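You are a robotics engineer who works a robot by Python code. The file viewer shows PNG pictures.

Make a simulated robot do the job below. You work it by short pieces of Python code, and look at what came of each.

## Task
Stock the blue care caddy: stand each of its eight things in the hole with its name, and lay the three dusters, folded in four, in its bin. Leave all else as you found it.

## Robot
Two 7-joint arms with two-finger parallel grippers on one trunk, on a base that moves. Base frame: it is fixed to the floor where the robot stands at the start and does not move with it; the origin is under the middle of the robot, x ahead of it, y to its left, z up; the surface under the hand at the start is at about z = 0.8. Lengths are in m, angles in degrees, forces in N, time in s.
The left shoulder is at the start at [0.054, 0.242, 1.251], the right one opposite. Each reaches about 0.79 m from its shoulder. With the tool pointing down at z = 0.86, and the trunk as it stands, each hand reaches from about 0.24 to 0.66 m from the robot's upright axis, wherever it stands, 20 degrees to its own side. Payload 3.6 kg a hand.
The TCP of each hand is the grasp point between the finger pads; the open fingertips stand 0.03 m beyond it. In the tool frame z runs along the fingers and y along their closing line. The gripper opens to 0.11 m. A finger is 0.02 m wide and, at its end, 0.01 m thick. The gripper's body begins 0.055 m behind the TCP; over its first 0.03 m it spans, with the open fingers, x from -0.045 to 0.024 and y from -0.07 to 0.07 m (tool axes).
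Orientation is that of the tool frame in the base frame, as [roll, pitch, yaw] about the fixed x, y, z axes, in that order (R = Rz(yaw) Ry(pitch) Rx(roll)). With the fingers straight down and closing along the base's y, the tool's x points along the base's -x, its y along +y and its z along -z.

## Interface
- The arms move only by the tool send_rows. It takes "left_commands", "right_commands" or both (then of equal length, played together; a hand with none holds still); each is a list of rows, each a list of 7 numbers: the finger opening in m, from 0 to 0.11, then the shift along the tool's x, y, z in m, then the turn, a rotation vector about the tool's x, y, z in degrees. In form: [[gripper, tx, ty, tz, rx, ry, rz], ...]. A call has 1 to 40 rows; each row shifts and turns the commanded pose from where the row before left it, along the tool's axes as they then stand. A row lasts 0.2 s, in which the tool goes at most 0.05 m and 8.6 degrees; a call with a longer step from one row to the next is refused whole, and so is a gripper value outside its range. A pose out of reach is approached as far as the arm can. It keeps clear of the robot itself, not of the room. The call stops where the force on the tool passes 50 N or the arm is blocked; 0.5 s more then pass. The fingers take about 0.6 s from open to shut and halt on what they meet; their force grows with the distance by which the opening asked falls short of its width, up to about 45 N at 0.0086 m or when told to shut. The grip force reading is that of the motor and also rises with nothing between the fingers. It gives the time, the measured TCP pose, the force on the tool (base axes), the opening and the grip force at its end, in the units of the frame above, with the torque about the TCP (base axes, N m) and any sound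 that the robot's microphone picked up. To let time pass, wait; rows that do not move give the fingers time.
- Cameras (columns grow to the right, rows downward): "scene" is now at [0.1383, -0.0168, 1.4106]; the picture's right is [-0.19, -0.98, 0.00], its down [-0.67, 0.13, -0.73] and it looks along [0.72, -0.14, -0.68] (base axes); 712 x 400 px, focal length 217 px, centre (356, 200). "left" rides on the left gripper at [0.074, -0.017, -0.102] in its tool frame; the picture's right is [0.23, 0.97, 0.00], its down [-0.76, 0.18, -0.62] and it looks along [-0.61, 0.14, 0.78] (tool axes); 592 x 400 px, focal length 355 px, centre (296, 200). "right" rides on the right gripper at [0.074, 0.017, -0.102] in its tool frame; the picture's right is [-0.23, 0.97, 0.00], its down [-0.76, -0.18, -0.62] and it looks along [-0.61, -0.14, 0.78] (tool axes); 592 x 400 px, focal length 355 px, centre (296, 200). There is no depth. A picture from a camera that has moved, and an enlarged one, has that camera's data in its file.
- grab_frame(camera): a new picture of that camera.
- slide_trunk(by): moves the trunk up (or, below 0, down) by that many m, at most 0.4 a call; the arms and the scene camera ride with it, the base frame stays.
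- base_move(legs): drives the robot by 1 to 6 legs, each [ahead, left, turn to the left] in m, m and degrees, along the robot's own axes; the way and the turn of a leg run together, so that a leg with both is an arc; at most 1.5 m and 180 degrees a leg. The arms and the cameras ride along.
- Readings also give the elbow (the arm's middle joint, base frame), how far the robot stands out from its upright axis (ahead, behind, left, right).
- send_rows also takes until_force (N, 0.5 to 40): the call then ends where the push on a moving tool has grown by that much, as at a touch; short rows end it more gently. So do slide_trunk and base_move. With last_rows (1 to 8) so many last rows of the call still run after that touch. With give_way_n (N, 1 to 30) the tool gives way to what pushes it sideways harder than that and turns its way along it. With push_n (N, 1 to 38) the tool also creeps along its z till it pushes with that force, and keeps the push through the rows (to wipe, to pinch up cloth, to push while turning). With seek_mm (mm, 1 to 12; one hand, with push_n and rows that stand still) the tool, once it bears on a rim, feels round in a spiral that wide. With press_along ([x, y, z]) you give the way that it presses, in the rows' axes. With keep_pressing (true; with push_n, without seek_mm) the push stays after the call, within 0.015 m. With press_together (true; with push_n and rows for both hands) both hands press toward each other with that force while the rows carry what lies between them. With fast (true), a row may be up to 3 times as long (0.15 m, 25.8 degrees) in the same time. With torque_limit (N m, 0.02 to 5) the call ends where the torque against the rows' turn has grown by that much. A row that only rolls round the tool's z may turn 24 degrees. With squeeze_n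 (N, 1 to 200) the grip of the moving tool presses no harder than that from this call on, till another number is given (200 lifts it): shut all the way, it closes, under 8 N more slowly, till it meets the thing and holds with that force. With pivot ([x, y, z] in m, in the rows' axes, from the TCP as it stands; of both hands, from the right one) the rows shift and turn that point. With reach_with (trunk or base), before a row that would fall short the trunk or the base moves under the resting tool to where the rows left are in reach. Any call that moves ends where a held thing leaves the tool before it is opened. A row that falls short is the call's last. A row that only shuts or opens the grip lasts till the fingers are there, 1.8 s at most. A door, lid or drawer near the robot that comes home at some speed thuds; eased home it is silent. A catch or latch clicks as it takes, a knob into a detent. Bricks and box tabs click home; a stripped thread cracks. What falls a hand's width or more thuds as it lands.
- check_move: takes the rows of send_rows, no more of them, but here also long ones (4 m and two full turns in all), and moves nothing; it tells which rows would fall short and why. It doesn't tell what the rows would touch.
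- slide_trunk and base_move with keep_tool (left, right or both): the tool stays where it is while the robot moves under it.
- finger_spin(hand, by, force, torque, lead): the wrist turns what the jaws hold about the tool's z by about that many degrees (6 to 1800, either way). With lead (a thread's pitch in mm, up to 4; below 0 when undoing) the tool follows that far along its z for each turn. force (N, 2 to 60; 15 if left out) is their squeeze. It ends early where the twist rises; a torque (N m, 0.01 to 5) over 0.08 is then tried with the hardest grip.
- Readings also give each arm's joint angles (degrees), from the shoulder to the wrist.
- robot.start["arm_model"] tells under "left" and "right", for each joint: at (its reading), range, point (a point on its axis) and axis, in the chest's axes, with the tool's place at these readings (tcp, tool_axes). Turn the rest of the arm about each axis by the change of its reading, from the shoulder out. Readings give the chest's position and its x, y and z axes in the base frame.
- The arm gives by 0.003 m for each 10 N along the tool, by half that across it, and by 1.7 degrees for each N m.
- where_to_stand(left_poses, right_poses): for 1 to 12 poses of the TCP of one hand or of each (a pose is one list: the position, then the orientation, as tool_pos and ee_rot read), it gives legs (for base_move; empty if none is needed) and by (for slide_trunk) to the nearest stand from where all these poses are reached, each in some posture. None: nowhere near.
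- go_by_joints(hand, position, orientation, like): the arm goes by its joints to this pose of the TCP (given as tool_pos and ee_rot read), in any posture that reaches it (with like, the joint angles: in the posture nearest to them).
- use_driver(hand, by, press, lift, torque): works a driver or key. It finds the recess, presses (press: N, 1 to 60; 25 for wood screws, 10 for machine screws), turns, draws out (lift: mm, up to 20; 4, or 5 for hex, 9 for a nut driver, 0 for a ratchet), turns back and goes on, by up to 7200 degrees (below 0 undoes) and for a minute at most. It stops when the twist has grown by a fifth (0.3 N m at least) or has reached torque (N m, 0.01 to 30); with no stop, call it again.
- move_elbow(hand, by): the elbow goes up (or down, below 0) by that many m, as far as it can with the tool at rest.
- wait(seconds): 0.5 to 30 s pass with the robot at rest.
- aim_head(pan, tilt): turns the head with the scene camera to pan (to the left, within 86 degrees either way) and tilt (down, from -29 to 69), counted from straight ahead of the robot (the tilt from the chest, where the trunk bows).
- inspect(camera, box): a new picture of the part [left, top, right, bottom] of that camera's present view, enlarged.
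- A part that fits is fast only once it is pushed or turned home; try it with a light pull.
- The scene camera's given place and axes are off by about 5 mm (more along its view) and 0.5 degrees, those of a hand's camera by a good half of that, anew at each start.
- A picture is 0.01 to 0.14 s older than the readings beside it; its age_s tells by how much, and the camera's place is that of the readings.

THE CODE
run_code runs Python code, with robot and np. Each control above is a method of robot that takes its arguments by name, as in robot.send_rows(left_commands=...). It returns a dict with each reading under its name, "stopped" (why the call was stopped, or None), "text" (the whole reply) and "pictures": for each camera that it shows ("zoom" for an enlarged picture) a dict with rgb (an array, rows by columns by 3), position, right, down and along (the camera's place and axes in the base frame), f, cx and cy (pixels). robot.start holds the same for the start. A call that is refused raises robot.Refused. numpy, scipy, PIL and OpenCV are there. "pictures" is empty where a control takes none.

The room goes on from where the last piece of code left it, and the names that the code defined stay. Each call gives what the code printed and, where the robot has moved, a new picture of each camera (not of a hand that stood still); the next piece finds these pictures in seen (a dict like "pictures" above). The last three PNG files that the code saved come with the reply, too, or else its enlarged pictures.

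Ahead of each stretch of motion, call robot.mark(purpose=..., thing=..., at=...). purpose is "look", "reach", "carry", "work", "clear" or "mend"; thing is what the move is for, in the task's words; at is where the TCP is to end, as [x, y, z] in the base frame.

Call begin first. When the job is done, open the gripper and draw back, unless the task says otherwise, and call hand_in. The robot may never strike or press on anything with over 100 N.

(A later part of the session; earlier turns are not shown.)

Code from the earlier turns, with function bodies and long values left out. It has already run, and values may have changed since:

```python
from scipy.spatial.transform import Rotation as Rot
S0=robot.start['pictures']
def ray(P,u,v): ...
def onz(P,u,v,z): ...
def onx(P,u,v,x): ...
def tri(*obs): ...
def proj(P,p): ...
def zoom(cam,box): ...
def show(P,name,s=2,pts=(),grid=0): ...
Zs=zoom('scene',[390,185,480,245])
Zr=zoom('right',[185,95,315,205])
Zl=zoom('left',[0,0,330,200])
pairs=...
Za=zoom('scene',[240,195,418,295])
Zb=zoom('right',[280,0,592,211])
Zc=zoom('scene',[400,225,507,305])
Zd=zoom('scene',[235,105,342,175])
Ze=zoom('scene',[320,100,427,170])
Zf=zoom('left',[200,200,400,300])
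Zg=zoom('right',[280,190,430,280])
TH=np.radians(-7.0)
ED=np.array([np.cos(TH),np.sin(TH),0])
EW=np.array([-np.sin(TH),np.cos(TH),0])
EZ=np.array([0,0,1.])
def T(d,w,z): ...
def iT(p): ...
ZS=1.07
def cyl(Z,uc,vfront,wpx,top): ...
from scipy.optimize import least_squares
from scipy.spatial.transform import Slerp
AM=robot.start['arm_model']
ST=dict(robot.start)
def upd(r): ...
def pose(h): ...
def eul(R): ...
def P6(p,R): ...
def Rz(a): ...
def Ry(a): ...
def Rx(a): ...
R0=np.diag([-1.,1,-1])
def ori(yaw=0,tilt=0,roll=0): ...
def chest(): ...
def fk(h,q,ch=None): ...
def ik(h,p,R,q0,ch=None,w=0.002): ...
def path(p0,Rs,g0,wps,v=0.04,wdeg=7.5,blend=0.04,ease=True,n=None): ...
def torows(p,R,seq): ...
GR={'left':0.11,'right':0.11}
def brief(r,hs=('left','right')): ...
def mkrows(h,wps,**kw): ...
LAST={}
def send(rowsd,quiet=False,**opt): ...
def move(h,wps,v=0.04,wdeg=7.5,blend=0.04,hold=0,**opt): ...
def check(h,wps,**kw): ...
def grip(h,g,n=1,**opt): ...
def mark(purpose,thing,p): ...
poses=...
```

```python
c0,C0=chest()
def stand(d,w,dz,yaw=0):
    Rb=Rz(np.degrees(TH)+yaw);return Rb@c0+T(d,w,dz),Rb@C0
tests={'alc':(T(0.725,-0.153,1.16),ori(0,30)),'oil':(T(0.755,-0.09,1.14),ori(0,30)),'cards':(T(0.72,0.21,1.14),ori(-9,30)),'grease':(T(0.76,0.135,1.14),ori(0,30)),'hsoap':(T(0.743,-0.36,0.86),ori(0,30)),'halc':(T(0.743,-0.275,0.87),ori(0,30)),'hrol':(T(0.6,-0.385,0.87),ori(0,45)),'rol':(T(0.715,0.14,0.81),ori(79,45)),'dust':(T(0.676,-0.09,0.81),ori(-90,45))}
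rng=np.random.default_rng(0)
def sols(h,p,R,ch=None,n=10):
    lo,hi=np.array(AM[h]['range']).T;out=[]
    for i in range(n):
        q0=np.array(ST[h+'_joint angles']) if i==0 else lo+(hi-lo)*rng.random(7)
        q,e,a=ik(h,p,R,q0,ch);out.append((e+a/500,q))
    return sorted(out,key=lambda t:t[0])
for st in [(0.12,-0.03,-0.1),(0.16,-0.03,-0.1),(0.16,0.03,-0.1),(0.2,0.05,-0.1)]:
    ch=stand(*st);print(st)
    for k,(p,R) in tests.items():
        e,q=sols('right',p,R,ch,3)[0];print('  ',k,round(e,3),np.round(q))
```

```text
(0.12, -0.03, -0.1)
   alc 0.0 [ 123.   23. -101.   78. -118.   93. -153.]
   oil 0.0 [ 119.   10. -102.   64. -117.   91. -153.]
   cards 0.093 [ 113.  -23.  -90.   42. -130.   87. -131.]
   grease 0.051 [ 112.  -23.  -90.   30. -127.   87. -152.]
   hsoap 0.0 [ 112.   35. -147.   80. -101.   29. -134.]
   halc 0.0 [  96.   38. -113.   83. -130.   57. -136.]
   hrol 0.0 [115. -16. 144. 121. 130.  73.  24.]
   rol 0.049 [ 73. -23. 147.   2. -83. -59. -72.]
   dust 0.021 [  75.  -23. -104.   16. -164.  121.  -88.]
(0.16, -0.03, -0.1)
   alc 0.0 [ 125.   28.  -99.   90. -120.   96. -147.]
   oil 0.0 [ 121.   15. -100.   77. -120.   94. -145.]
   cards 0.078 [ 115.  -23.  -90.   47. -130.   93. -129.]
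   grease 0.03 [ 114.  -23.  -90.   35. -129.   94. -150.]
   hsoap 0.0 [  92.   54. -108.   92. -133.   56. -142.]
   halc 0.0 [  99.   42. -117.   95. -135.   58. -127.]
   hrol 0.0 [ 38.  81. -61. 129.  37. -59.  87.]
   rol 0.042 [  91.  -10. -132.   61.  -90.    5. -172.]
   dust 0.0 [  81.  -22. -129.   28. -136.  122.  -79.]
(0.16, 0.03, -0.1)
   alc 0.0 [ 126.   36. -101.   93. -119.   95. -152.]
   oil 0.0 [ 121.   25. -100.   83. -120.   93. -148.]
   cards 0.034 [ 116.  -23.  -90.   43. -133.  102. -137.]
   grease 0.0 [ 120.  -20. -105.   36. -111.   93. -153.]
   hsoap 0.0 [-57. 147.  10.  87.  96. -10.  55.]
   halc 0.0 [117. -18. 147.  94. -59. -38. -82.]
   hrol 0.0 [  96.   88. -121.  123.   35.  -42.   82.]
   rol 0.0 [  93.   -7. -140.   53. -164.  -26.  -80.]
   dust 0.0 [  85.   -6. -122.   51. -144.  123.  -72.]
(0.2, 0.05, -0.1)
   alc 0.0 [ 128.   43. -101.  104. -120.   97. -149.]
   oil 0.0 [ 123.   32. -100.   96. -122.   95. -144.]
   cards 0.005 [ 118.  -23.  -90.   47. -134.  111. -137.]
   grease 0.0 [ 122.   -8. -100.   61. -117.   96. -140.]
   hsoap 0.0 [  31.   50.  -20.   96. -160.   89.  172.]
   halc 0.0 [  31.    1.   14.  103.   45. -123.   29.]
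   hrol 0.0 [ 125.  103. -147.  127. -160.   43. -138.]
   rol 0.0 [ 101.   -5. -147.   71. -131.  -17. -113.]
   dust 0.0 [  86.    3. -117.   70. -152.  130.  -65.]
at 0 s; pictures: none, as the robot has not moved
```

```python
qref=np.array([110,30,-100,85,-125,85,-145.])
def margin(h,q):
    lo,hi=np.array(AM[h]['range']).T;return np.minimum(q-lo,hi-q).min()
def ikm(h,p,R,q0,ch=None):
    lo,hi=np.array(AM[h]['range']).T;mid=(lo+hi)/2;half=(hi-lo)/2
    def f(q):
        a,B,_=fk(h,q,ch)
        return np.r_[(a-p)*30,Rot.from_matrix(B@R.T).as_rotvec()*6,np.radians(q-q0)*0.004,((q-mid)/half)**5*0.03]
    r=least_squares(f,np.clip(q0,lo+.01,hi-.01),bounds=(lo,hi),x_scale=30,max_nfev=60)
    return r.x,np.linalg.norm(r.fun[:3])/30+np.linalg.norm(r.fun[3:6])/60
for st in [(0.12,-0.0,-0.05,20),(0.12,0.03,-0.05,15),(0.15,0.03,-0.05,15),(0.12,0.03,-0.1,20),(0.15,0.0,0,20)]:
    ch=stand(*st);print(st)
    for k,(p,R) in tests.items():
        q,e=ikm('right',p,R,qref,ch);print('  ',k,round(e,3),np.round(q),round(margin('right',q)),iT(fk('right',q,ch)[2][3]).round(2))
```

```text
(0.12, -0.0, -0.05, 20)
   alc 0.0 [ 131.   61. -112.  108. -128.   98. -144.] 28 [ 0.48 -0.4   1.29]
   oil 0.0 [ 125.   48. -112.   99. -126.   91. -137.] 35 [ 0.52 -0.34  1.3 ]
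   cards 0.0 [ 114.  -10. -108.   42. -123.  101. -132.] 13 [ 0.5  -0.03  1.29]
   grease 0.0 [ 117.    8. -110.   61. -118.   91. -134.] 31 [ 0.54 -0.12  1.31]
   hsoap 0.0 [  77.   81. -102.   92. -133.   43. -140.] 31 [ 0.42 -0.47  1.17]
   halc 0.0 [  83.   74. -105.   99. -144.   54. -128.] 20 [ 0.46 -0.45  1.17]
   hrol 0.0 [ 135.  135. -147.  123. -164.   52. -159.] 0 [ 0.2  -0.48  1.05]
   rol 0.0 [  90.   12. -143.   59. -145.  -18. -103.] 4 [ 0.56 -0.15  1.15]
   dust 0.0 [  83.   13. -125.   57. -135.  115.  -58.] 22 [ 0.55 -0.15  1.12]
(0.12, 0.03, -0.05, 15)
   alc 0.0 [ 130.   57. -112.  104. -125.   93. -147.] 25 [ 0.46 -0.39  1.3 ]
   oil 0.0 [ 124.   45. -112.   95. -123.   88. -140.] 32 [ 0.5  -0.33  1.31]
   cards 0.0 [ 114.  -11. -107.   43. -122.  100. -133.] 12 [ 0.49 -0.03  1.29]
   grease 0.0 [ 117.    5. -110.   60. -117.   89. -137.] 28 [ 0.52 -0.12  1.31]
   hsoap 0.0 [  83.   75. -108.   85. -125.   40. -148.] 24 [ 0.41 -0.45  1.17]
   halc 0.0 [  86.   68. -108.   94. -138.   51. -133.] 26 [ 0.44 -0.42  1.17]
   hrol 0.004 [ 122.  113. -147.  117. -164.   38. -134.] 0 [ 0.23 -0.49  1.13]
   rol 0.0 [  89.    9. -143.   56. -148.  -23.  -99.] 4 [ 0.54 -0.14  1.14]
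   dust 0.0 [  82.   10. -125.   54. -136.  114.  -62.] 22 [ 0.53 -0.14  1.11]
(0.15, 0.03, -0.05, 15)
   alc 0.0 [ 131.   60. -111.  111. -127.   97. -144.] 28 [ 0.48 -0.4   1.3 ]
   oil 0.0 [ 126.   48. -111.  103. -125.   91. -137.] 35 [ 0.52 -0.34  1.31]
   cards 0.0 [ 117.   -8. -107.   55. -122.  101. -126.] 15 [ 0.52 -0.05  1.31]
   grease 0.0 [ 119.    8. -110.   70. -118.   90. -130.] 31 [ 0.55 -0.13  1.32]
   hsoap 0.0 [  79.   80. -104.   93. -131.   42. -143.] 29 [ 0.42 -0.46  1.17]
   halc 0.0 [  83.   73. -106.  101. -144.   54. -130.] 20 [ 0.45 -0.44  1.17]
   hrol 0.0 [ 125.  124. -147.  122. -164.   42. -145.] 0 [ 0.21 -0.48  1.1 ]
   rol 0.0 [  91.   11. -142.   66. -141.  -14. -112.] 5 [ 0.57 -0.15  1.16]
   dust 0.0 [  84.   12. -126.   65. -136.  115.  -54.] 21 [ 0.57 -0.15  1.12]
(0.12, 0.03, -0.1, 20)
   alc 0.0 [ 138.   63. -112.  104. -126.  104. -154.] 18 [ 0.47 -0.38  1.26]
   oil 0.0 [ 132.   51. -112.   97. -123.   96. -146.] 26 [ 0.5  -0.33  1.27]
   cards 0.0 [ 121.   -4. -109.   49. -119.  104. -134.] 19 [ 0.5  -0.04  1.28]
   grease 0.0 [ 123.   12. -110.   64. -116.   95. -139.] 33 [ 0.53 -0.12  1.29]
   hsoap 0.0 [  79.   87.  -96.   94. -125.   49. -154.] 18 [ 0.4  -0.46  1.14]
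   halc 0.0 [  88.   81. -103.  102. -138.   59. -140.] 26 [ 0.43 -0.44  1.13]
   hrol 0.0 [ 104.  122. -126.  125. -158.   40. -138.] 6 [ 0.22 -0.49  1.11]
   rol 0.0 [ 100.   19. -145.   73. -143.  -15. -106.] 2 [ 0.57 -0.15  1.15]
   dust 0.0 [  91.   21. -126.   72. -136.  118.  -57.] 21 [ 0.56 -0.16  1.11]
(0.15, 0.0, 0, 20)
   alc 0.0 [ 125.   65. -111.  118. -134.   96. -136.] 26 [ 0.51 -0.42  1.32]
   oil 0.0 [ 121.   52. -113.  109. -132.   90. -128.] 32 [ 0.55 -0.36  1.33]
   cards 0.0 [ 112.   -6. -110.   57. -124.   98. -118.] 17 [ 0.54 -0.05  1.33]
   grease 0.0 [ 115.   11. -112.   73. -122.   88. -122.] 34 [ 0.57 -0.14  1.35]
   hsoap 0.0 [  62.   80.  -95.   93. -143.   37. -127.] 21 [ 0.45 -0.47  1.2 ]
   halc 0.0 [  71.   73. -101.  100. -154.   51. -118.] 10 [ 0.48 -0.45  1.2 ]
   hrol 0.029 [ 117.  126. -147.  120. -164.   34. -139.] 0 [ 0.23 -0.51  1.16]
   rol 0.0 [  82.   12. -138.   58. -139.  -14. -117.] 9 [ 0.58 -0.15  1.16]
   dust 0.0 [  76.   11. -124.   55. -136.  111.  -52.] 23 [ 0.57 -0.15  1.13]
at 0 s; pictures: none, as the robot has not moved
```

```python
tests['hrol']=(T(0.6,-0.385,0.88),ori(0,40));tests['hoil']=(T(0.6,-0.255,0.87),ori(0,25));tests['hdust']=(T(0.6,-0.34,0.88),ori(0,45))
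for st in [(0.11,0.0,0,15),(0.11,0.02,-0.05,12),(0.12,0.04,-0.05,10)]:
    ch=stand(*st);print(st)
    for k,(p,R) in tests.items():
        q,e=ikm('right',p,R,qref,ch);print('  ',k,round(e,3),np.round(q),round(margin('right',q)),iT(fk('right',q,ch)[2][3]).round(2))
    for p,R in [(T(0.45,0.40,1.15),ori(-45,40)),(T(0.45,0.40,1.1),ori(-45,30))]:
        q,e=ikm('left',p,R,np.array(ST['left_joint angles']),ch);print('  left',round(e,3),np.round(q),round(margin('left',q)),[iT(x).round(2) for x in fk('left',q,ch)[2][3:]])
```

```text
(0.11, 0.0, 0, 15)
   alc 0.0 [ 122.   53. -112.  104. -127.   87. -138.] 34 [ 0.47 -0.39  1.34]
   oil 0.0 [ 118.   40. -112.   93. -125.   82. -134.] 35 [ 0.5  -0.33  1.34]
   cards 0.0 [ 104.  -23. -100.   21. -132.   97. -141.] 0 [ 0.45 -0.01  1.29]
   grease 0.0 [ 110.   -1. -109.   51. -119.   86. -136.] 22 [ 0.51 -0.11  1.32]
   hsoap 0.0 [  77.   66. -108.   79. -129.   35. -138.] 34 [ 0.43 -0.45  1.19]
   halc 0.0 [  80.   60. -109.   86. -142.   46. -125.] 22 [ 0.46 -0.42  1.19]
   hrol 0.017 [ 110.   94. -147.  112. -164.   34. -114.] 0 [ 0.3  -0.52  1.23]
   rol 0.0 [  72.   -4. -141.   19. -156.  -39.  -83.] 6 [ 0.48 -0.11  1.1 ]
   dust 0.002 [  67.   -8. -120.   11. -139.  107.  -76.] 9 [ 0.46 -0.08  1.09]
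   hoil 0.0 [  71.   73. -105.  117. -163.   64. -114.] 1 [ 0.4  -0.47  1.19]
   hdust 0.016 [ -24.   40.   17.  116. -164.   55. -172.] 0 [ 0.19 -0.44  1.03]
  left 0.0 [ 88.  82. -73. 118. 131. -73.  -7.] 26 [array([0.09, 0.56, 1.25]), array([0.18, 0.56, 1.27]), array([0.36, 0.49, 1.3 ]), array([0.39, 0.46, 1.25])]
  left 0.0 [ 87.  78. -78. 118. 123. -78.  -0.] 26 [array([0.11, 0.56, 1.24]), array([0.21, 0.55, 1.25]), array([0.38, 0.47, 1.26]), array([0.4 , 0.45, 1.22])]
(0.11, 0.02, -0.05, 12)
   alc 0.0 [ 128.   49. -112.   98. -121.   89. -146.] 26 [ 0.45 -0.38  1.31]
   oil 0.0 [ 122.   37. -112.   88. -120.   85. -142.] 30 [ 0.48 -0.32  1.31]
   cards 0.004 [ 107.  -23.  -91.   22. -140.  103. -146.] 0 [ 0.45 -0.    1.26]
   grease 0.0 [ 114.   -4. -108.   46. -116.   89. -144.] 19 [ 0.49 -0.1   1.29]
   hsoap 0.0 [  86.   67. -111.   81. -122.   41. -148.] 24 [ 0.41 -0.45  1.17]
   halc 0.0 [  88.   61. -111.   88. -135.   50. -134.] 29 [ 0.44 -0.42  1.17]
   hrol 0.0 [  93.   95. -123.  117. -164.   39. -118.] 0 [ 0.27 -0.51  1.19]
   rol 0.0 [  85.    1. -144.   42. -153.  -31.  -88.] 3 [ 0.51 -0.13  1.12]
   dust 0.0 [  79.    1. -124.   39. -137.  114.  -70.] 23 [ 0.5  -0.12  1.1 ]
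   hoil 0.0 [  81.   75. -106.  121. -155.   67. -123.] 9 [ 0.37 -0.47  1.17]
   hdust 0.02 [ 119.   95. -147.  120. -164.   42. -120.] 0 [ 0.28 -0.51  1.17]
  left 0.0 [ 99.  85. -75. 121. 136. -80.   3.] 23 [array([0.1 , 0.58, 1.21]), array([0.19, 0.57, 1.24]), array([0.36, 0.49, 1.3 ]), array([0.39, 0.46, 1.25])]
  left 0.0 [ 97.  81. -79. 122. 130. -85.   8.] 22 [array([0.12, 0.58, 1.21]), array([0.22, 0.56, 1.23]), array([0.38, 0.47, 1.26]), array([0.4 , 0.45, 1.22])]
(0.12, 0.04, -0.05, 10)
   alc 0.0 [ 128.   50. -112.   99. -121.   88. -147.] 25 [ 0.44 -0.37  1.31]
   oil 0.0 [ 123.   38. -112.   90. -119.   84. -142.] 30 [ 0.48 -0.32  1.31]
   cards 0.0 [ 112.  -19. -104.   33. -124.  100. -140.] 4 [ 0.46 -0.01  1.28]
   grease 0.0 [ 116.   -1. -108.   53. -116.   88. -141.] 22 [ 0.5 -0.1  1.3]
   hsoap 0.0 [  87.   66. -113.   80. -119.   39. -151.] 21 [ 0.41 -0.43  1.17]
   halc 0.0 [  88.   61. -111.   88. -134.   49. -136.] 30 [ 0.43 -0.41  1.17]
   hrol 0.0 [  77.   95. -108.  115. -162.   35. -118.] 2 [ 0.27 -0.5   1.19]
   rol 0.0 [  87.    2. -144.   47. -151.  -29.  -92.] 3 [ 0.51 -0.13  1.13]
   dust 0.0 [  81.    3. -125.   45. -137.  113.  -67.] 22 [ 0.51 -0.13  1.11]
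   hoil 0.0 [  80.   76. -105.  120. -153.   65. -126.] 11 [ 0.36 -0.46  1.17]
   hdust 0.017 [ 118.   95. -147.  119. -164.   40. -120.] 0 [ 0.27 -0.5   1.17]
  left 0.0 [106.  89. -80. 127. 135. -79.   7.] 17 [array([0.11, 0.6 , 1.21]), array([0.2 , 0.58, 1.24]), array([0.36, 0.49, 1.3 ]), array([0.39, 0.46, 1.25])]
  left 0.0 [100.  85. -82. 128. 129. -84.  13.] 16 [array([0.13, 0.6 , 1.21]), array([0.22, 0.57, 1.23]), array([0.38, 0.47, 1.26]), array([0.4 , 0.45, 1.22])]
at 0 s; pictures: none, as the robot has not moved
```

```python
tgt=T(0.13,0.04,0)
mark('reach','alcohol',[0.50,-0.18,1.30])
r=upd(robot.base_move(legs=[[float(tgt[0])+0.003,float(tgt[1])-0.002,5.3]]));print(r['text'])
r=upd(robot.slide_trunk(by=-0.05));print(r['text'])
```

```text
clock: 2.6
left_tool_pos: [0.5913, 0.1683, 1.2621]
left_ee_rot: [179.5, 0.0, -174.7]
left_wrist_force: [-0.1, 0.3, -0.2]
left_ft_torque: [-0.03, 0.0, 0.0]
left_gripper_width: 0.1099
left_grip_force: 0.2
left_joint angles: [127.7, 22.6, -98.9, 85.5, 159.6, -119.4, 102.7]
left_elbow: [0.4141, 0.391, 1.4069]
right_tool_pos: [0.5009, -0.1719, 1.3586]
right_ee_rot: [179.8, 0.2, -175.1]
right_wrist_force: [-0.1, 0.0, 0.0]
right_ft_torque: [0.0, -0.01, 0.0]
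right_gripper_width: 0.1099
right_grip_force: 0.0
right_joint angles: [152.9, 47.4, -105.2, 104.2, -97.5, 137.0, -172.7]
right_elbow: [0.3628, -0.405, 1.442]
trunk travel left (down, up): [-0.366, 0.397]
robot x, y, heading: [0.1346, 0.0273, 5.3]
stands out: [0.52, 0.28, 0.4, 0.52]
chest position: [0.1716, 0.0319, 1.2527]
chest axes: [[0.9912, 0.0923, -0.0953], [-0.0927, 0.9957, -0.0002], [0.0949, 0.009, 0.9954]]
head pan, tilt: [-11.2, 43.1]
clock: 3.9
left_tool_pos: [0.5905, 0.1682, 1.2135]
left_ee_rot: [179.5, 0.0, -174.7]
left_wrist_force: [-0.5, 0.4, -0.2]
left_ft_torque: [-0.05, -0.06, 0.01]
left_gripper_width: 0.1099
left_grip_force: 0.1
left_joint angles: [136.8, 22.6, -107.0, 88.9, 161.7, -111.4, 97.4]
left_elbow: [0.409, 0.3911, 1.382]
right_tool_pos: [0.4998, -0.1716, 1.3093]
right_ee_rot: [179.7, 0.3, -175.2]
right_wrist_force: [-0.5, 0.2, 0.2]
right_ft_torque: [-0.04, -0.06, -0.01]
right_gripper_width: 0.1099
right_grip_force: 0.0
right_joint angles: [153.2, 49.0, -100.4, 106.5, -99.7, 140.5, -171.7]
right_elbow: [0.379, -0.409, 1.3838]
trunk travel left (down, up): [-0.316, 0.447]
robot x, y, heading: [0.1345, 0.0273, 5.3]
stands out: [0.52, 0.28, 0.41, 0.53]
chest position: [0.1845, 0.0328, 1.2025]
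chest axes: [[0.9868, 0.0918, -0.1336], [-0.0926, 0.9957, 0.0], [0.133, 0.0123, 0.991]]
head pan, tilt: [-11.2, 43.1]
at 4 s; pictures: scene, right, left
```

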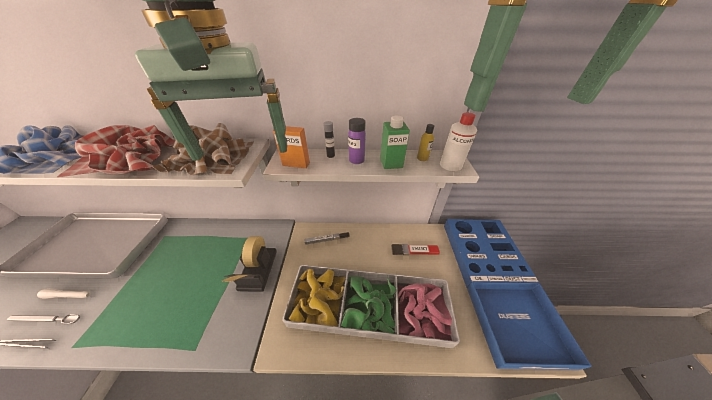

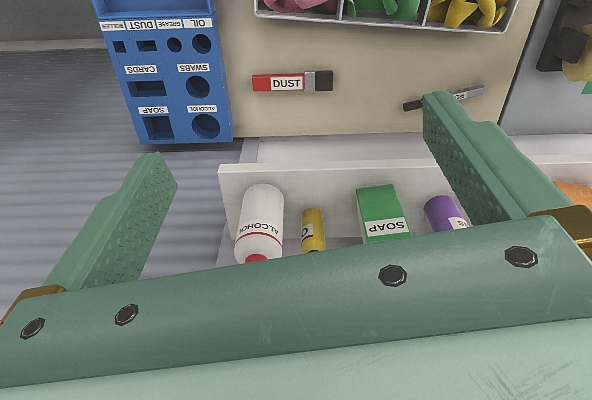

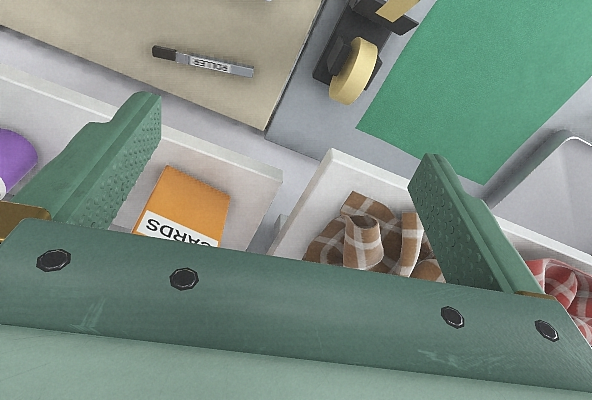

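```python
S1=dict(seen)
A1=zoom('scene',[430,210,537,290]);A2=zoom('right',[90,10,250,150]);A3=zoom('scene',[370,105,490,190])
```

```text
at 4 s; pictures: 024_zoom.png, 025_zoom.png, 026_zoom.png
```

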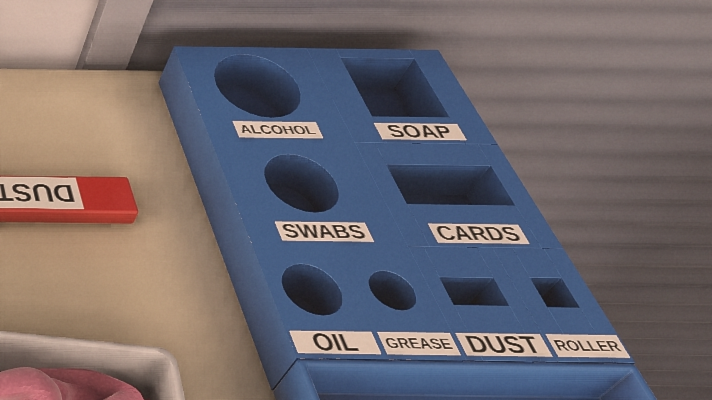

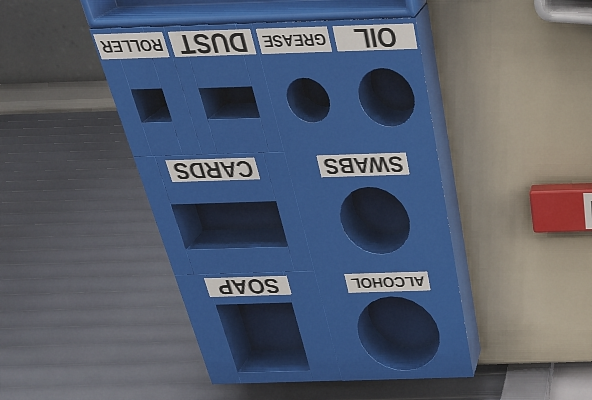

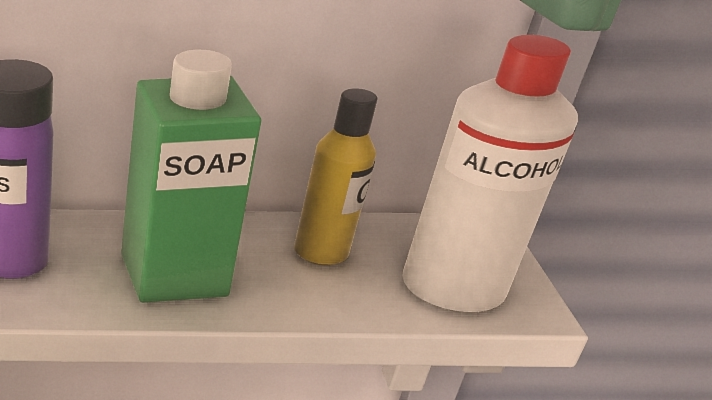

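```python
A4=zoom('right',[205,150,430,275]);A5=zoom('scene',[255,105,375,190]);A6=zoom('left',[100,30,345,255])
```

```text
at 4 s; pictures: 027_zoom.png, 028_zoom.png, 029_zoom.png
```

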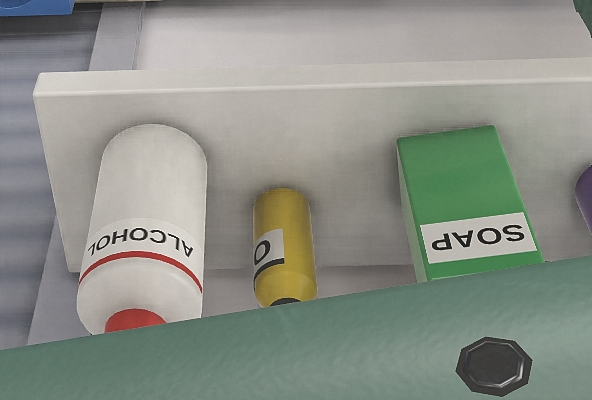

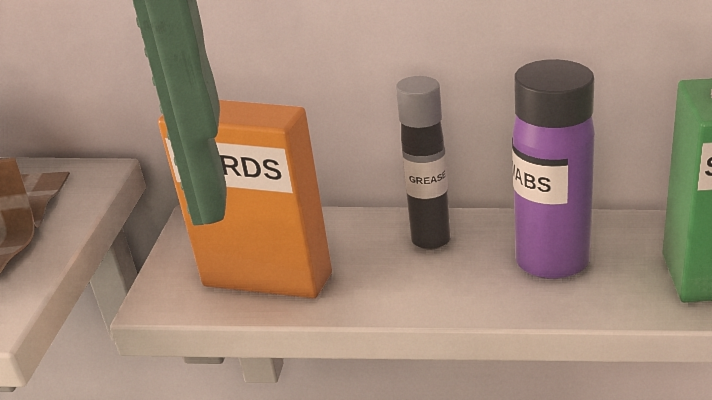

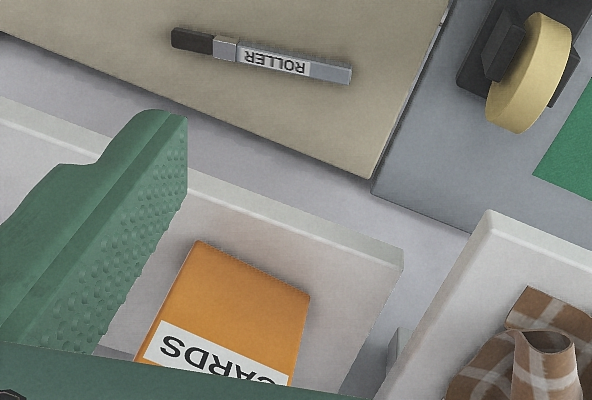

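```python
A7=zoom('scene',[280,210,460,311]);A8=zoom('right',[240,0,520,140]);A9=zoom('scene',[240,250,470,380])
```

```text
at 4 s; pictures: 030_zoom.png, 031_zoom.png, 032_zoom.png
```

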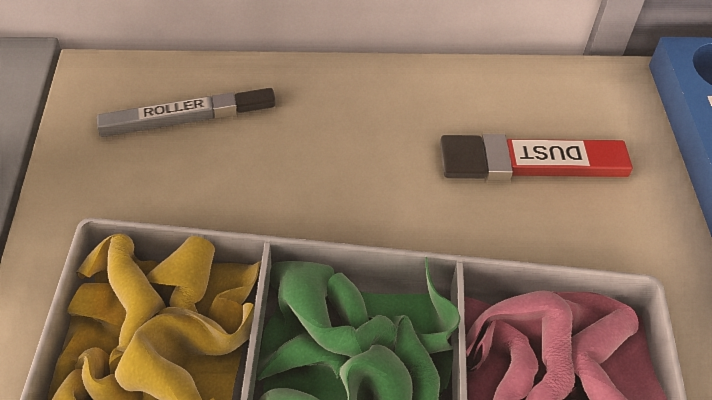

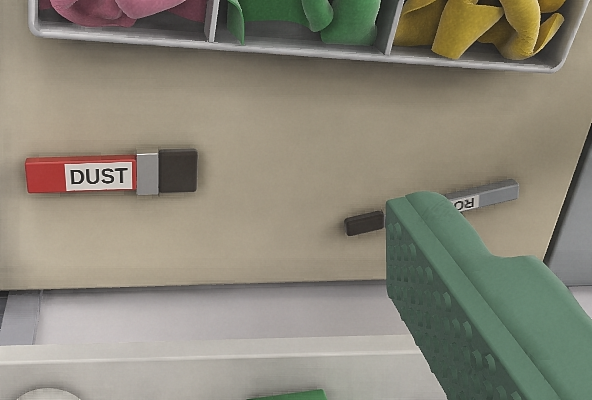

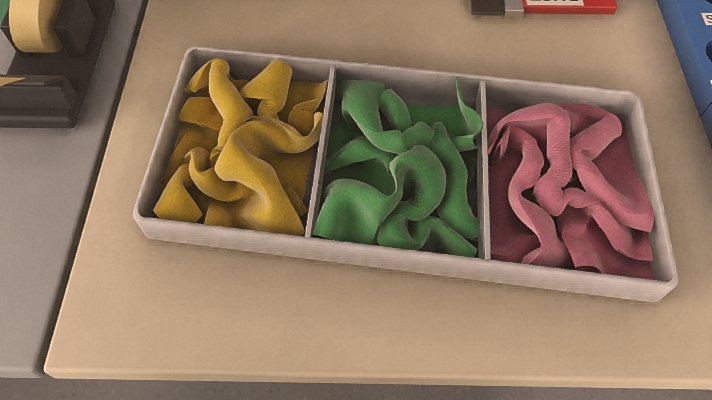

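```python
def tag(P,cam,view): P['cam']=cam;P['view']=view;return P
for P in (Zs,Za,Zc,Zd,Ze,S0['scene']):tag(P,'scene','s0')
for P in (Zr,Zb,Zg,S0['right']):tag(P,'right','r0')
for P in (Zl,Zf,S0['left']):tag(P,'left','l0')
for P in (A1,A3,A5,A7,A9,S1['scene']):tag(P,'scene','s1')
for P in (A2,A4,A8,S1['right']):tag(P,'right','r1')
for P in (A6,S1['left']):tag(P,'left','l1')
OBS={k:[(Zs,*a),(Zr,*b)] for k,(a,b) in pairs.items()}
OBS['soap_nl']=[(Zs,330,125),(Zr,282,287)]
add={'alc':((257.5,85.5),(398.5,333)),'swabs':((302,183),(375,220)),'oil':((312,289),(386.5,97)),'grease':((392.5,290.5),(308.5,100)),
'soap_fl':((341,58),(310,371)),'soap_fr':((415,59),(235,372)),'soap_nl':((369,116),(292,302)),'soap_nr':((449,117),(217,305)),
'cards_fl':((388,165),(288,247)),'cards_fr':((491,166),(186,249)),'cards_nl':((406,204),(276,201)),'cards_nr':((515,205),(171,204)),
'dust_fl':((440,277),(260,117)),'dust_fr':((494,278),(208,119)),'dust_nl':((453,304),(253,86)),'dust_nr':((509,306),(199,88)),
'rol_fl':((531,278),(171,121)),'rol_fr':((562,278),(141,122)),'rol_nl':((547,307),(162,88)),'rol_nr':((580,308),(131,89)),
'c_fl':((174,46),(470,377)),'c_fr':((438,50),(212,383))}
for k,(a,b) in add.items():OBS[k]+=[(A1,*a),(A2,*b)]
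k=1/1.5
OBS.update({
'shelfR':[(Ze,851*k,473*k),(Zg,118,197),(A3,587,337),(A4,34,96)],
'shelfL':[(Zd,154*k,488*k),(Zf,378,209),(A5,111,324),(A6,403,271)],
'tshelfR':[(Zf,481,180),(A6,491,229)],
'soap_bl':[(Ze,246*k,460*k),(A3,140,302),(A4,495,126)],
'soap_br':[(Ze,371*k,446*k),(A3,229,296),(A4,398,139)],
'soap_lab_tl':[(Ze,240*k,231*k),(A3,160,143),(A4,538,252)],
'soap_lab_bl':[(Ze,243*k,298*k),(A3,157,190),(A4,523,212)],
'soap_lab_br':[(Ze,368*k,285*k),(A3,248,184),(A4,420,225)],
'cards_bl':[(Zd,286*k,429*k),(A5,203,286),(A6,310,294)],
'cards_br':[(Zd,453*k,437*k),(A5,317,297),(A6,196,240)],
'cards_lab_br':[(Zd,403*k,283*k),(A5,292,194),(A6,162,320)],
'cards_lab_tr':[(Zd,387*k,221*k),(A5,286,149),(A6,143,357)],
'alc_cap':[(Ze,727*k,80*k),(A3,539,47)],'oil_cap':[(Ze,521*k,158*k),(A3,359,96)],'soap_cap':[(Ze,289*k,116*k),(A3,202,62)],
'swabs_cap':[(Zd,764*k,104*k),(A5,554,75)],'grease_cap':[(Zd,578*k,127*k),(A5,418,85)],
'soap_tl':[(Ze,236*k,206*k),(A3,160,121)],'soap_tr':[(Ze,371*k,189*k),(A3,261,117)],'soap_tbl':[(Ze,213*k,149*k),(A3,138,81)],
'cards_tr':[(Zd,387*k,196*k),(A5,284,133)],'cards_tbr':[(Zd,414*k,163*k),(A5,304,108)],
'tableFL':[(Za,141,48),(Zl,536,329),(A7,62,50),(A6,371,178)],
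'div1':[(Za,316,175),(Zb,333,173),(Zl,407,112),(A7,267,243),(A8,387,53)],
'div2':[(Za,471,175),(Zb,202,176),(Zl,247,38),(A7,460,262),(A8,211,41)],
'div1n':[(Za,291,327),(Zb,371,21),(A9,308,236)],'div2n':[(Za,470,331),(Zb,223,25),(A9,487,259)],
'dlab1':[(Za,521,91),(Zb,141,274),(Zl,180,142),(A7,511,140),(A8,133,189)],
'dlab2':[(Za,580,87),(Zb,93,278),(Zl,112,122),(A7,584,141),(A8,66,191)],
'dlab3':[(Za,583,105),(Zb,92,259),(Zl,111,97),(A7,590,165),(A8,65,164)],
'dlab4':[(Za,523,110),(Zb,141,255),(Zl,181,116),(A7,515,164),(A8,132,162)],
'rlab1':[(Za,209,88),(Zl,488,263),(A7,138,109),(A6,309,75)],
'rlab2':[(Za,270,75),(Zl,430,258),(A7,208,97),(A6,239,62)],
})
CAL={c:np.zeros(6) for c in('scene','right','left')};VW={}
def fix(P,cam=None,cal=None,vw=None):
    cam=cam or P['cam'];c=(cal or CAL)[cam];M=np.array([P['right'],P['down'],P['along']],float).T
    U,_,Vt=np.linalg.svd(M);M=U@Vt
    pos=np.array(P['position'])+M@c[3:];M=M@Rot.from_rotvec(c[:3]).as_matrix()
    v=(vw if vw is not None else VW).get(P.get('view'))
    if v is not None: pos=pos+v[3:];M=Rot.from_rotvec(v[:3]).as_matrix()@M
    Q=dict(P);Q.update(position=pos,right=M[:,0],down=M[:,1],along=M[:,2]);return Q
def BA(OBS,verbose=True,extra=None):
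    global CAL,VW
    names=list(OBS);views=sorted({o[0]['view'] for n in names for o in OBS[n]});cams=['scene','right','left']
    X0=np.array([tri(*OBS[n])[0] for n in names])
    sc={'scene':[.007]*3+[.004,.004,.007],'right':[.004]*3+[.0025,.0025,.004],'left':[.004]*3+[.0025,.0025,.004]}
    sv=lambda v:np.array([.0012]*3+[.0008]*3 if v[0]=='s' else [.003]*3+[.002]*3)
    def un(x):
        cal={c:x[6*i:6*i+6]*sc[c] for i,c in enumerate(cams)};vw={v:x[18+6*i:24+6*i]*sv(v) for i,v in enumerate(views)}
        return cal,vw,X0+x[18+6*len(views):].reshape(-1,3)*0.01
    def f(x):
        cal,vw,X=un(x);res=[];cache={}
        for n,p in zip(names,X):
            for P,u,v in OBS[n]:
                if id(P) not in cache:cache[id(P)]=fix(P,cal=cal,vw=vw)
                res+=list((proj(cache[id(P)],p)-[u,v])/1.0)
        D=dict(zip(names,X))
        if extra:res+=extra(D)
        return np.r_[res,x[:18+6*len(views)]]
    r=least_squares(f,np.zeros(18+6*len(views)+3*len(names)),loss='soft_l1',f_scale=1.5,max_nfev=25)
    CAL,VW,X=un(r.x);D=dict(zip(names,X))
    if verbose:
        for c in cams:print(c,np.degrees(CAL[c][:3]).round(2),(CAL[c][3:]*1000).round(1))
        for v in views:print(v,np.degrees(VW[v][:3]).round(2),(VW[v][3:]*1000).round(1))
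        for n in names:print(n,iT(D[n]),[round(float(np.linalg.norm(proj(fix(P),D[n])-[u,v])),1) for P,u,v in OBS[n]])
    return D
def extra(D):
    zc=np.array([D[n][2] for n in add]);zs=np.array([D[n][2] for n in('shelfR','shelfL','soap_bl','soap_br','cards_bl','cards_br')])
    return list((zc-zc.mean())/0.0005)+list((zs-zs.mean())/0.001)
D=BA(OBS,extra=extra)
```

```text
scene [ 0.02 -0.01 -0.28] [2.2 3.6 1.2]
right [ 0.1   0.04 -0.05] [ 3.2 -0.9 -2.4]
left [ 0.03 -0.15 -0.13] [-3.3  1.1 -0.6]
l0 [-0.03  0.06  0.03] [-0.5 -0.8  1.9]
l1 [-0.07 -0.07 -0.02] [ 1.5 -0.6 -1.1]
r0 [0.   0.05 0.03] [-0.2  1.5  0.3]
r1 [0.01 0.   0.01] [-0.2  0.3 -0.2]
s0 [0.01 0.01 0.02] [-0.2  0.1  0. ]
s1 [-0.01 -0.01 -0.01] [ 0.1 -0.2 -0.1]
alc [ 0.7289 -0.2685  0.8343] [0.5, 0.0, 0.2, 0.5]
swabs [ 0.6565 -0.2692  0.8342] [0.4, 0.1, 0.4, 0.1]
oil [ 0.5894 -0.2499  0.8343] [0.4, 0.1, 0.1, 0.3]
grease [ 0.5899 -0.2925  0.8342] [0.3, 0.2, 0.4, 0.2]
soap_fl [ 0.7539 -0.3301  0.8342] [0.7, 0.7, 0.7, 0.1]
soap_fr [ 0.7537 -0.3771  0.8342] [1.1, 0.3, 0.3, 1.8]
soap_nl [ 0.7064 -0.329   0.8343] [1.6, 1.4, 1.4, 1.4]
soap_nr [ 0.707  -0.3767  0.8341] [0.5, 0.5, 0.2, 0.9]
cards_fl [ 0.6709 -0.3241  0.8342] [0.4, 0.6, 0.9, 1.4]
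cards_fr [ 0.6714 -0.3841  0.8343] [0.3, 0.3, 0.4, 0.2]
cards_nl [ 0.6441 -0.3234  0.8342] [0.4, 0.8, 0.4, 0.6]
cards_nr [ 0.6444 -0.3843  0.8342] [1.0, 0.6, 0.7, 0.2]
dust_fl [ 0.5981 -0.3211  0.8342] [0.8, 0.4, 0.2, 0.7]
dust_fr [ 0.5984 -0.3496  0.8342] [0.3, 0.4, 0.5, 0.5]
dust_nl [ 0.5824 -0.3206  0.8342] [0.2, 0.5, 0.3, 0.7]
dust_nr [ 0.5823 -0.3495  0.8341] [0.6, 0.6, 0.4, 0.4]
rol_fl [ 0.5989 -0.3697  0.8342] [0.4, 0.4, 0.0, 0.3]
rol_fr [ 0.5992 -0.3863  0.8342] [0.3, 0.3, 0.1, 0.1]
rol_nl [ 0.582  -0.3693  0.8341] [0.6, 0.3, 0.2, 0.2]
rol_nr [ 0.582  -0.3861  0.8342] [0.3, 0.1, 0.3, 0.6]
c_fl [ 0.7608 -0.2261  0.8341] [0.7, 0.7, 0.4, 3.3]
c_fr [ 0.7614 -0.3955  0.8342] [0.5, 0.7, 0.9, 0.6]
shelfR [ 0.6649 -0.1965  1.0771] [0.8, 0.5, 0.7, 0.3]
shelfL [0.6607 0.267  1.0774] [0.8, 0.6, 0.9, 0.6]
tshelfR [0.6113 0.2842 1.1007] [0.2, 0.2]
soap_bl [0.6855 0.0051 1.0778] [0.1, 0.3, 0.3]
soap_br [ 0.6915 -0.0374  1.078 ] [0.2, 0.6, 0.4]
soap_lab_tl [0.686  0.0038 1.1577] [1.3, 0.4, 0.5]
soap_lab_bl [0.6846 0.0032 1.1365] [0.5, 0.4, 0.0]
soap_lab_br [ 0.6902 -0.0367  1.1369] [0.8, 0.6, 0.4]
cards_bl [0.6913 0.2328 1.0785] [0.3, 0.3, 0.6]
cards_br [0.6841 0.1769 1.0781] [0.8, 0.2, 0.6]
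cards_lab_br [0.6829 0.1791 1.1333] [0.4, 0.8, 0.3]
cards_lab_tr [0.6833 0.1788 1.1535] [0.3, 1.0, 0.6]
alc_cap [ 0.7033 -0.147   1.1931] [0.5, 0.5]
oil_cap [ 0.7324 -0.0893  1.1587] [0.1, 0.1]
soap_cap [ 0.712  -0.0134  1.1819] [0.9, 0.8]
swabs_cap [0.722  0.0663 1.1706] [0.1, 0.0]
grease_cap [0.7398 0.1289 1.1575] [0.2, 0.2]
soap_tl [0.6939 0.0039 1.163 ] [2.0, 1.6]
soap_tr [ 0.6917 -0.0374  1.1672] [0.2, 0.2]
soap_tbl [0.7287 0.0109 1.1658] [0.1, 0.1]
cards_tr [0.6921 0.1802 1.157 ] [1.2, 1.1]
cards_tbr [0.7151 0.1764 1.1574] [0.4, 0.3]
tableFL [0.7669 0.2739 0.7962] [0.8, 0.8, 0.8, 1.5]
div1 [0.5709 0.0864 0.8345] [0.4, 0.5, 1.7, 0.5, 1.5]
div2 [ 0.5588 -0.0391  0.8378] [1.5, 0.5, 1.2, 0.2, 0.6]
div1n [0.4409 0.0968 0.834 ] [0.3, 0.4, 0.4]
div2n [ 0.4292 -0.0276  0.8351] [1.1, 0.5, 0.5]
dlab1 [ 0.6743 -0.0947  0.8094] [0.5, 1.2, 0.6, 0.2, 0.5]
dlab2 [ 0.674  -0.1494  0.811 ] [0.4, 1.0, 1.0, 0.7, 0.2]
dlab3 [ 0.6513 -0.1486  0.812 ] [0.7, 1.7, 1.1, 0.5, 0.2]
dlab4 [ 0.652  -0.0946  0.8088] [1.3, 0.5, 2.1, 1.4, 0.4]
rlab1 [0.6965 0.1947 0.8097] [0.2, 1.6, 0.5, 0.8]
rlab2 [0.712  0.1407 0.8068] [0.6, 1.0, 0.8, 0.3]
at 4 s; pictures: none, as the robot has not moved
```

```python
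def both(wl,wr,**kw):
    pl,Rl=pose('left');pr,Rr=pose('right')
    n=max(len(path(pl,Rl,GR['left'],wl,**kw)),len(path(pr,Rr,GR['right'],wr,**kw)))
    return {'left':torows(pl,Rl,path(pl,Rl,GR['left'],wl,n=n,**kw)),'right':torows(pr,Rr,path(pr,Rr,GR['right'],wr,n=n,**kw))}
def chk(rd): print(robot.check_move(**{h+'_commands':v[:40] for h,v in rd.items()})['text'])
Ra=ori(15,28);pa=T(0.703,-0.147,1.153)
pre=pa-Ra[:,2]*0.075
rd=both([(T(0.45,0.42,1.12),ori(-62,30),0.11)],[(pre,Ra,0.068)])
print(len(rd['left']));chk(rd)
q,e=ikm('left',T(0.45,0.42,1.12),ori(-62,30),np.array(ST['left_joint angles']));print(q.round(),e,[iT(x).round(2) for x in fk('left',q)[2][3:]])
```

```text
12
every row is in reach
[104.  83. -80. 122. 144. -94.  -6.] 3.105407450402087e-06 [array([0.15, 0.61, 1.21]), array([0.24, 0.59, 1.24]), array([0.41, 0.5 , 1.28]), array([0.42, 0.48, 1.24])]
at 4 s; pictures: scene
```

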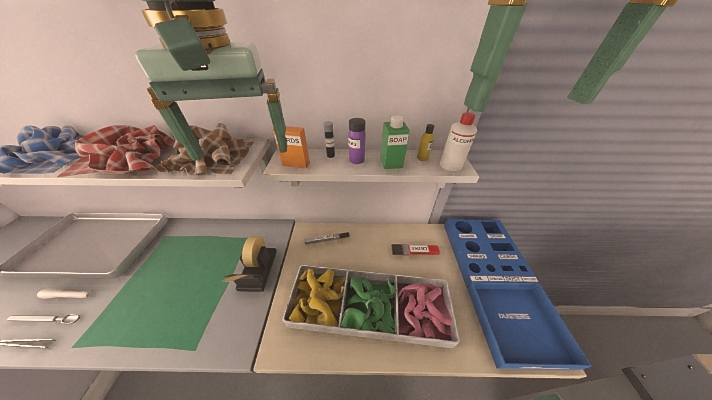

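```python
mark('reach','alcohol',pa)
r=send(rd)
def circ(c,r,n=24): return [np.array(c)+r*np.array([np.cos(a),np.sin(a),0]) for a in np.linspace(0,2*np.pi,n,endpoint=False)]
def rect(c,ld,lw,yaw=0):
    M=Rz(np.degrees(TH)+yaw);cs=[np.array(c)+M@np.array([a*ld/2,b*lw/2,0]) for a,b in[(1,1),(1,-1),(-1,-1),(-1,1)]]
    return [cs[i]+(cs[(i+1)%4]-cs[i])*t for i in range(4) for t in(0,.25,.5,.75)]
def look(cam,c=None,rad=0.08,pts=(),name=None,s=1.5,view=None):
    P=tag(robot.grab_frame(camera=cam)['pictures'][cam],cam,view)
    if c is not None:
        F=fix(P);u,v=proj(F,c);dist=(np.array(c)-F['position'])@F['along'];h=rad/dist*P['f'];H,W=P['rgb'].shape[:2]
        h=min(h,H/2);w=h*W/H;u=np.clip(u,w,W-w);v=np.clip(v,h,H-h)
        P=tag(zoom(cam,[int(round(u-w)),int(round(v-h)),int(round(u+w)),int(round(v+h))]),cam,view)
    if name:show(fix(P),name,s,pts,grid=50)
    return P
pts=circ(T(0.703,-0.147,1.078),0.0235)+circ(T(0.703,-0.147,1.193),0.013)
B1=look('right',None,pts=pts,name='a.png',view='r2')
B2=look('scene',T(0.70,-0.147,1.16),0.1,pts=pts+[pose('right')[0]],name='b.png',view='s1')
```

```text
t 6.9 stopped None
left T [0.4504 0.4198 1.1191] rot [-180.0, 30.0, 111.2] F [-0.1, 0.1, -0.1] w 0.1099 gf 0.0 q [105.2, 83.2, -81.2, 122.2, 144.1, -93.4, -5.9] el [0.1448 0.6092 1.2129]
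right T [ 0.6702 -0.1569  1.2181] rot [-179.9, 27.8, -172.1] F [-0.2, 0.0, 0.3] w 0.067 gf 0.0 q [136.4, 64.0, -100.9, 112.5, -118.1, 104.4, -167.2] el [ 0.4342 -0.4111  1.297 ]
["left joints allow a turn about the tool's z of: [170.0, -180.0]", "right joints allow a turn about the tool's z of: [360.0, 0.0]"]
at 7 s; pictures: scene, right, left, a.png, b.png
```

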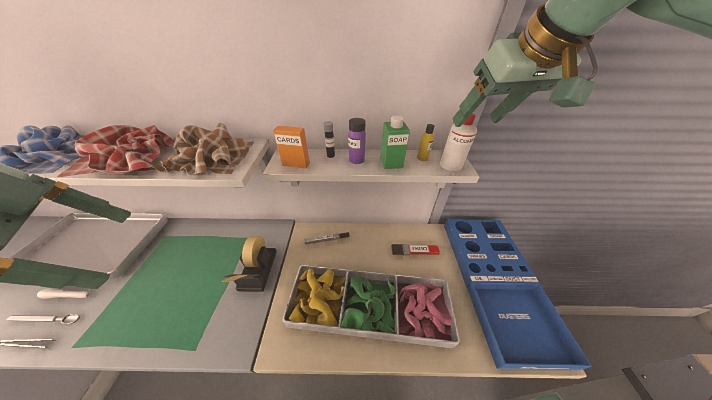

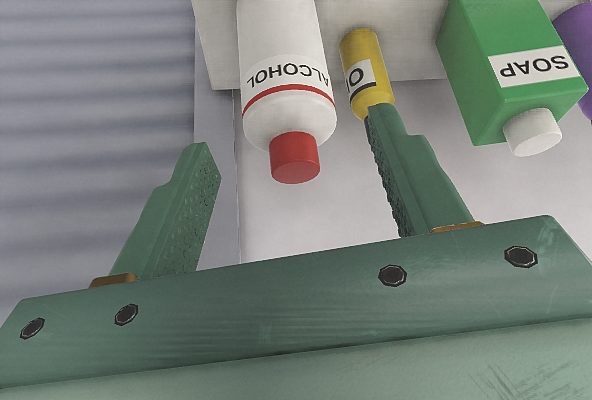

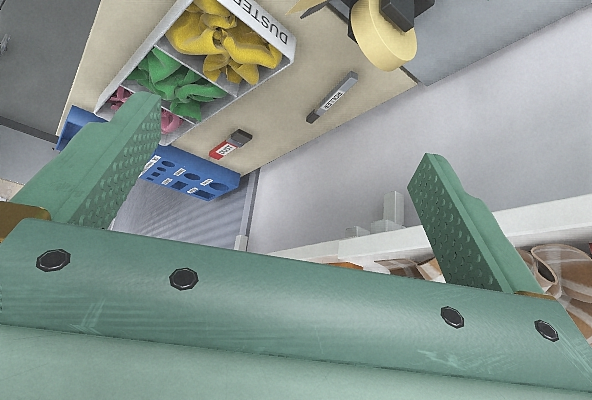

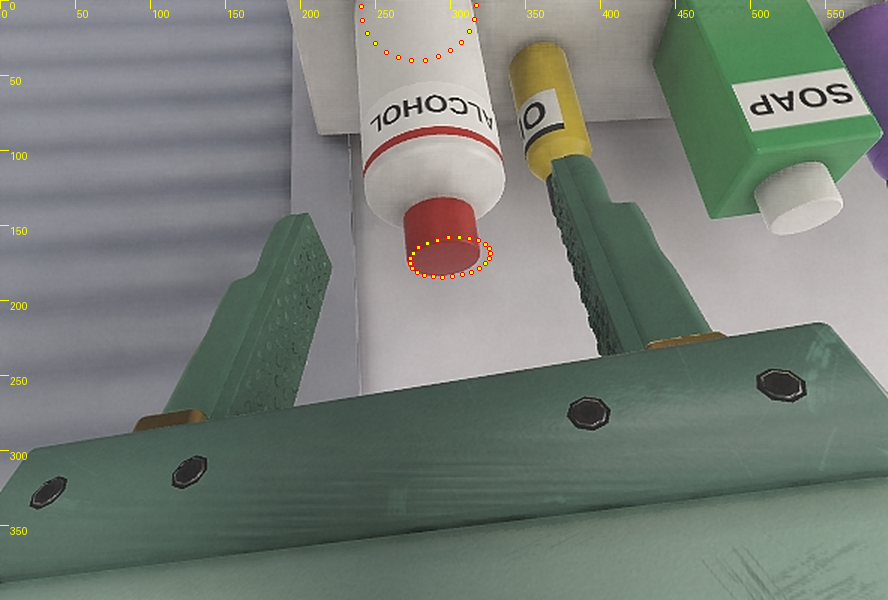

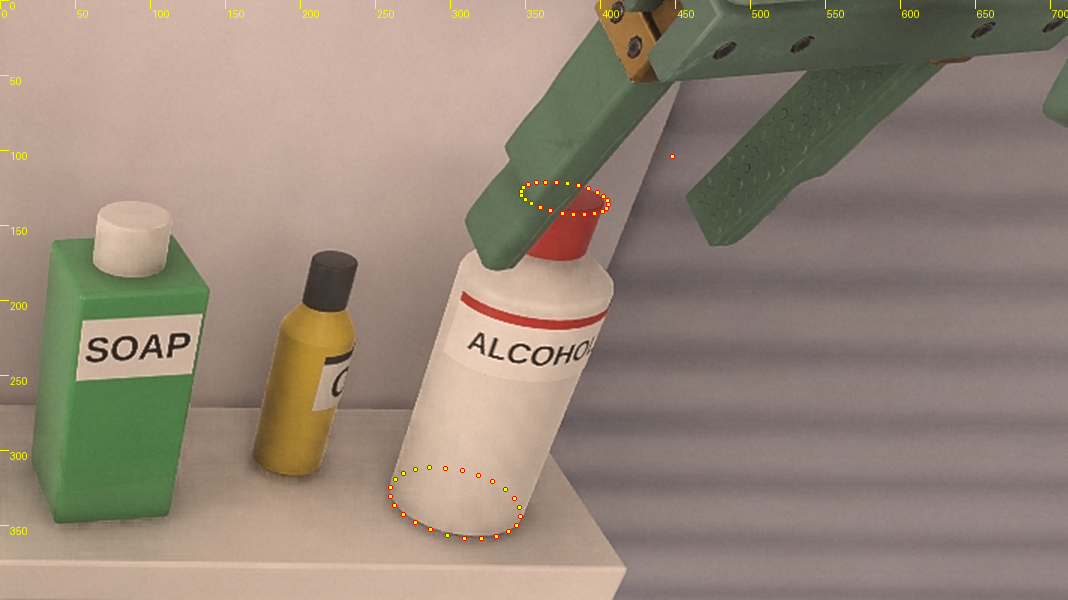

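```python
pa=T(0.703,-0.148,1.153)
rows=mkrows('right',[(pa,Ra,0.066)],v=0.03)
c=robot.check_move(right_commands=rows)['text'];print(c)
if 'every row' in c:
    r=send({'right':rows+[[0.0,0,0,0,0,0,0]]},squeeze_n=25)
    B1=look('right',None,name='a.png',view='r3')
```

```text
every row is in reach
t 9.2 stopped None
right T [ 0.7027 -0.1471  1.1535] rot [-179.9, 28.1, -171.7] F [0.3, 0.0, 1.4] w 0.0475 gf 22.1 q [126.3, 63.2, -102.2, 111.7, -121.2, 93.3, -161.8] el [ 0.4525 -0.4039  1.274 ]
["right joints allow a turn about the tool's z of: [360.0, -10.0]"]
at 9 s; pictures: scene, right, a.png
```

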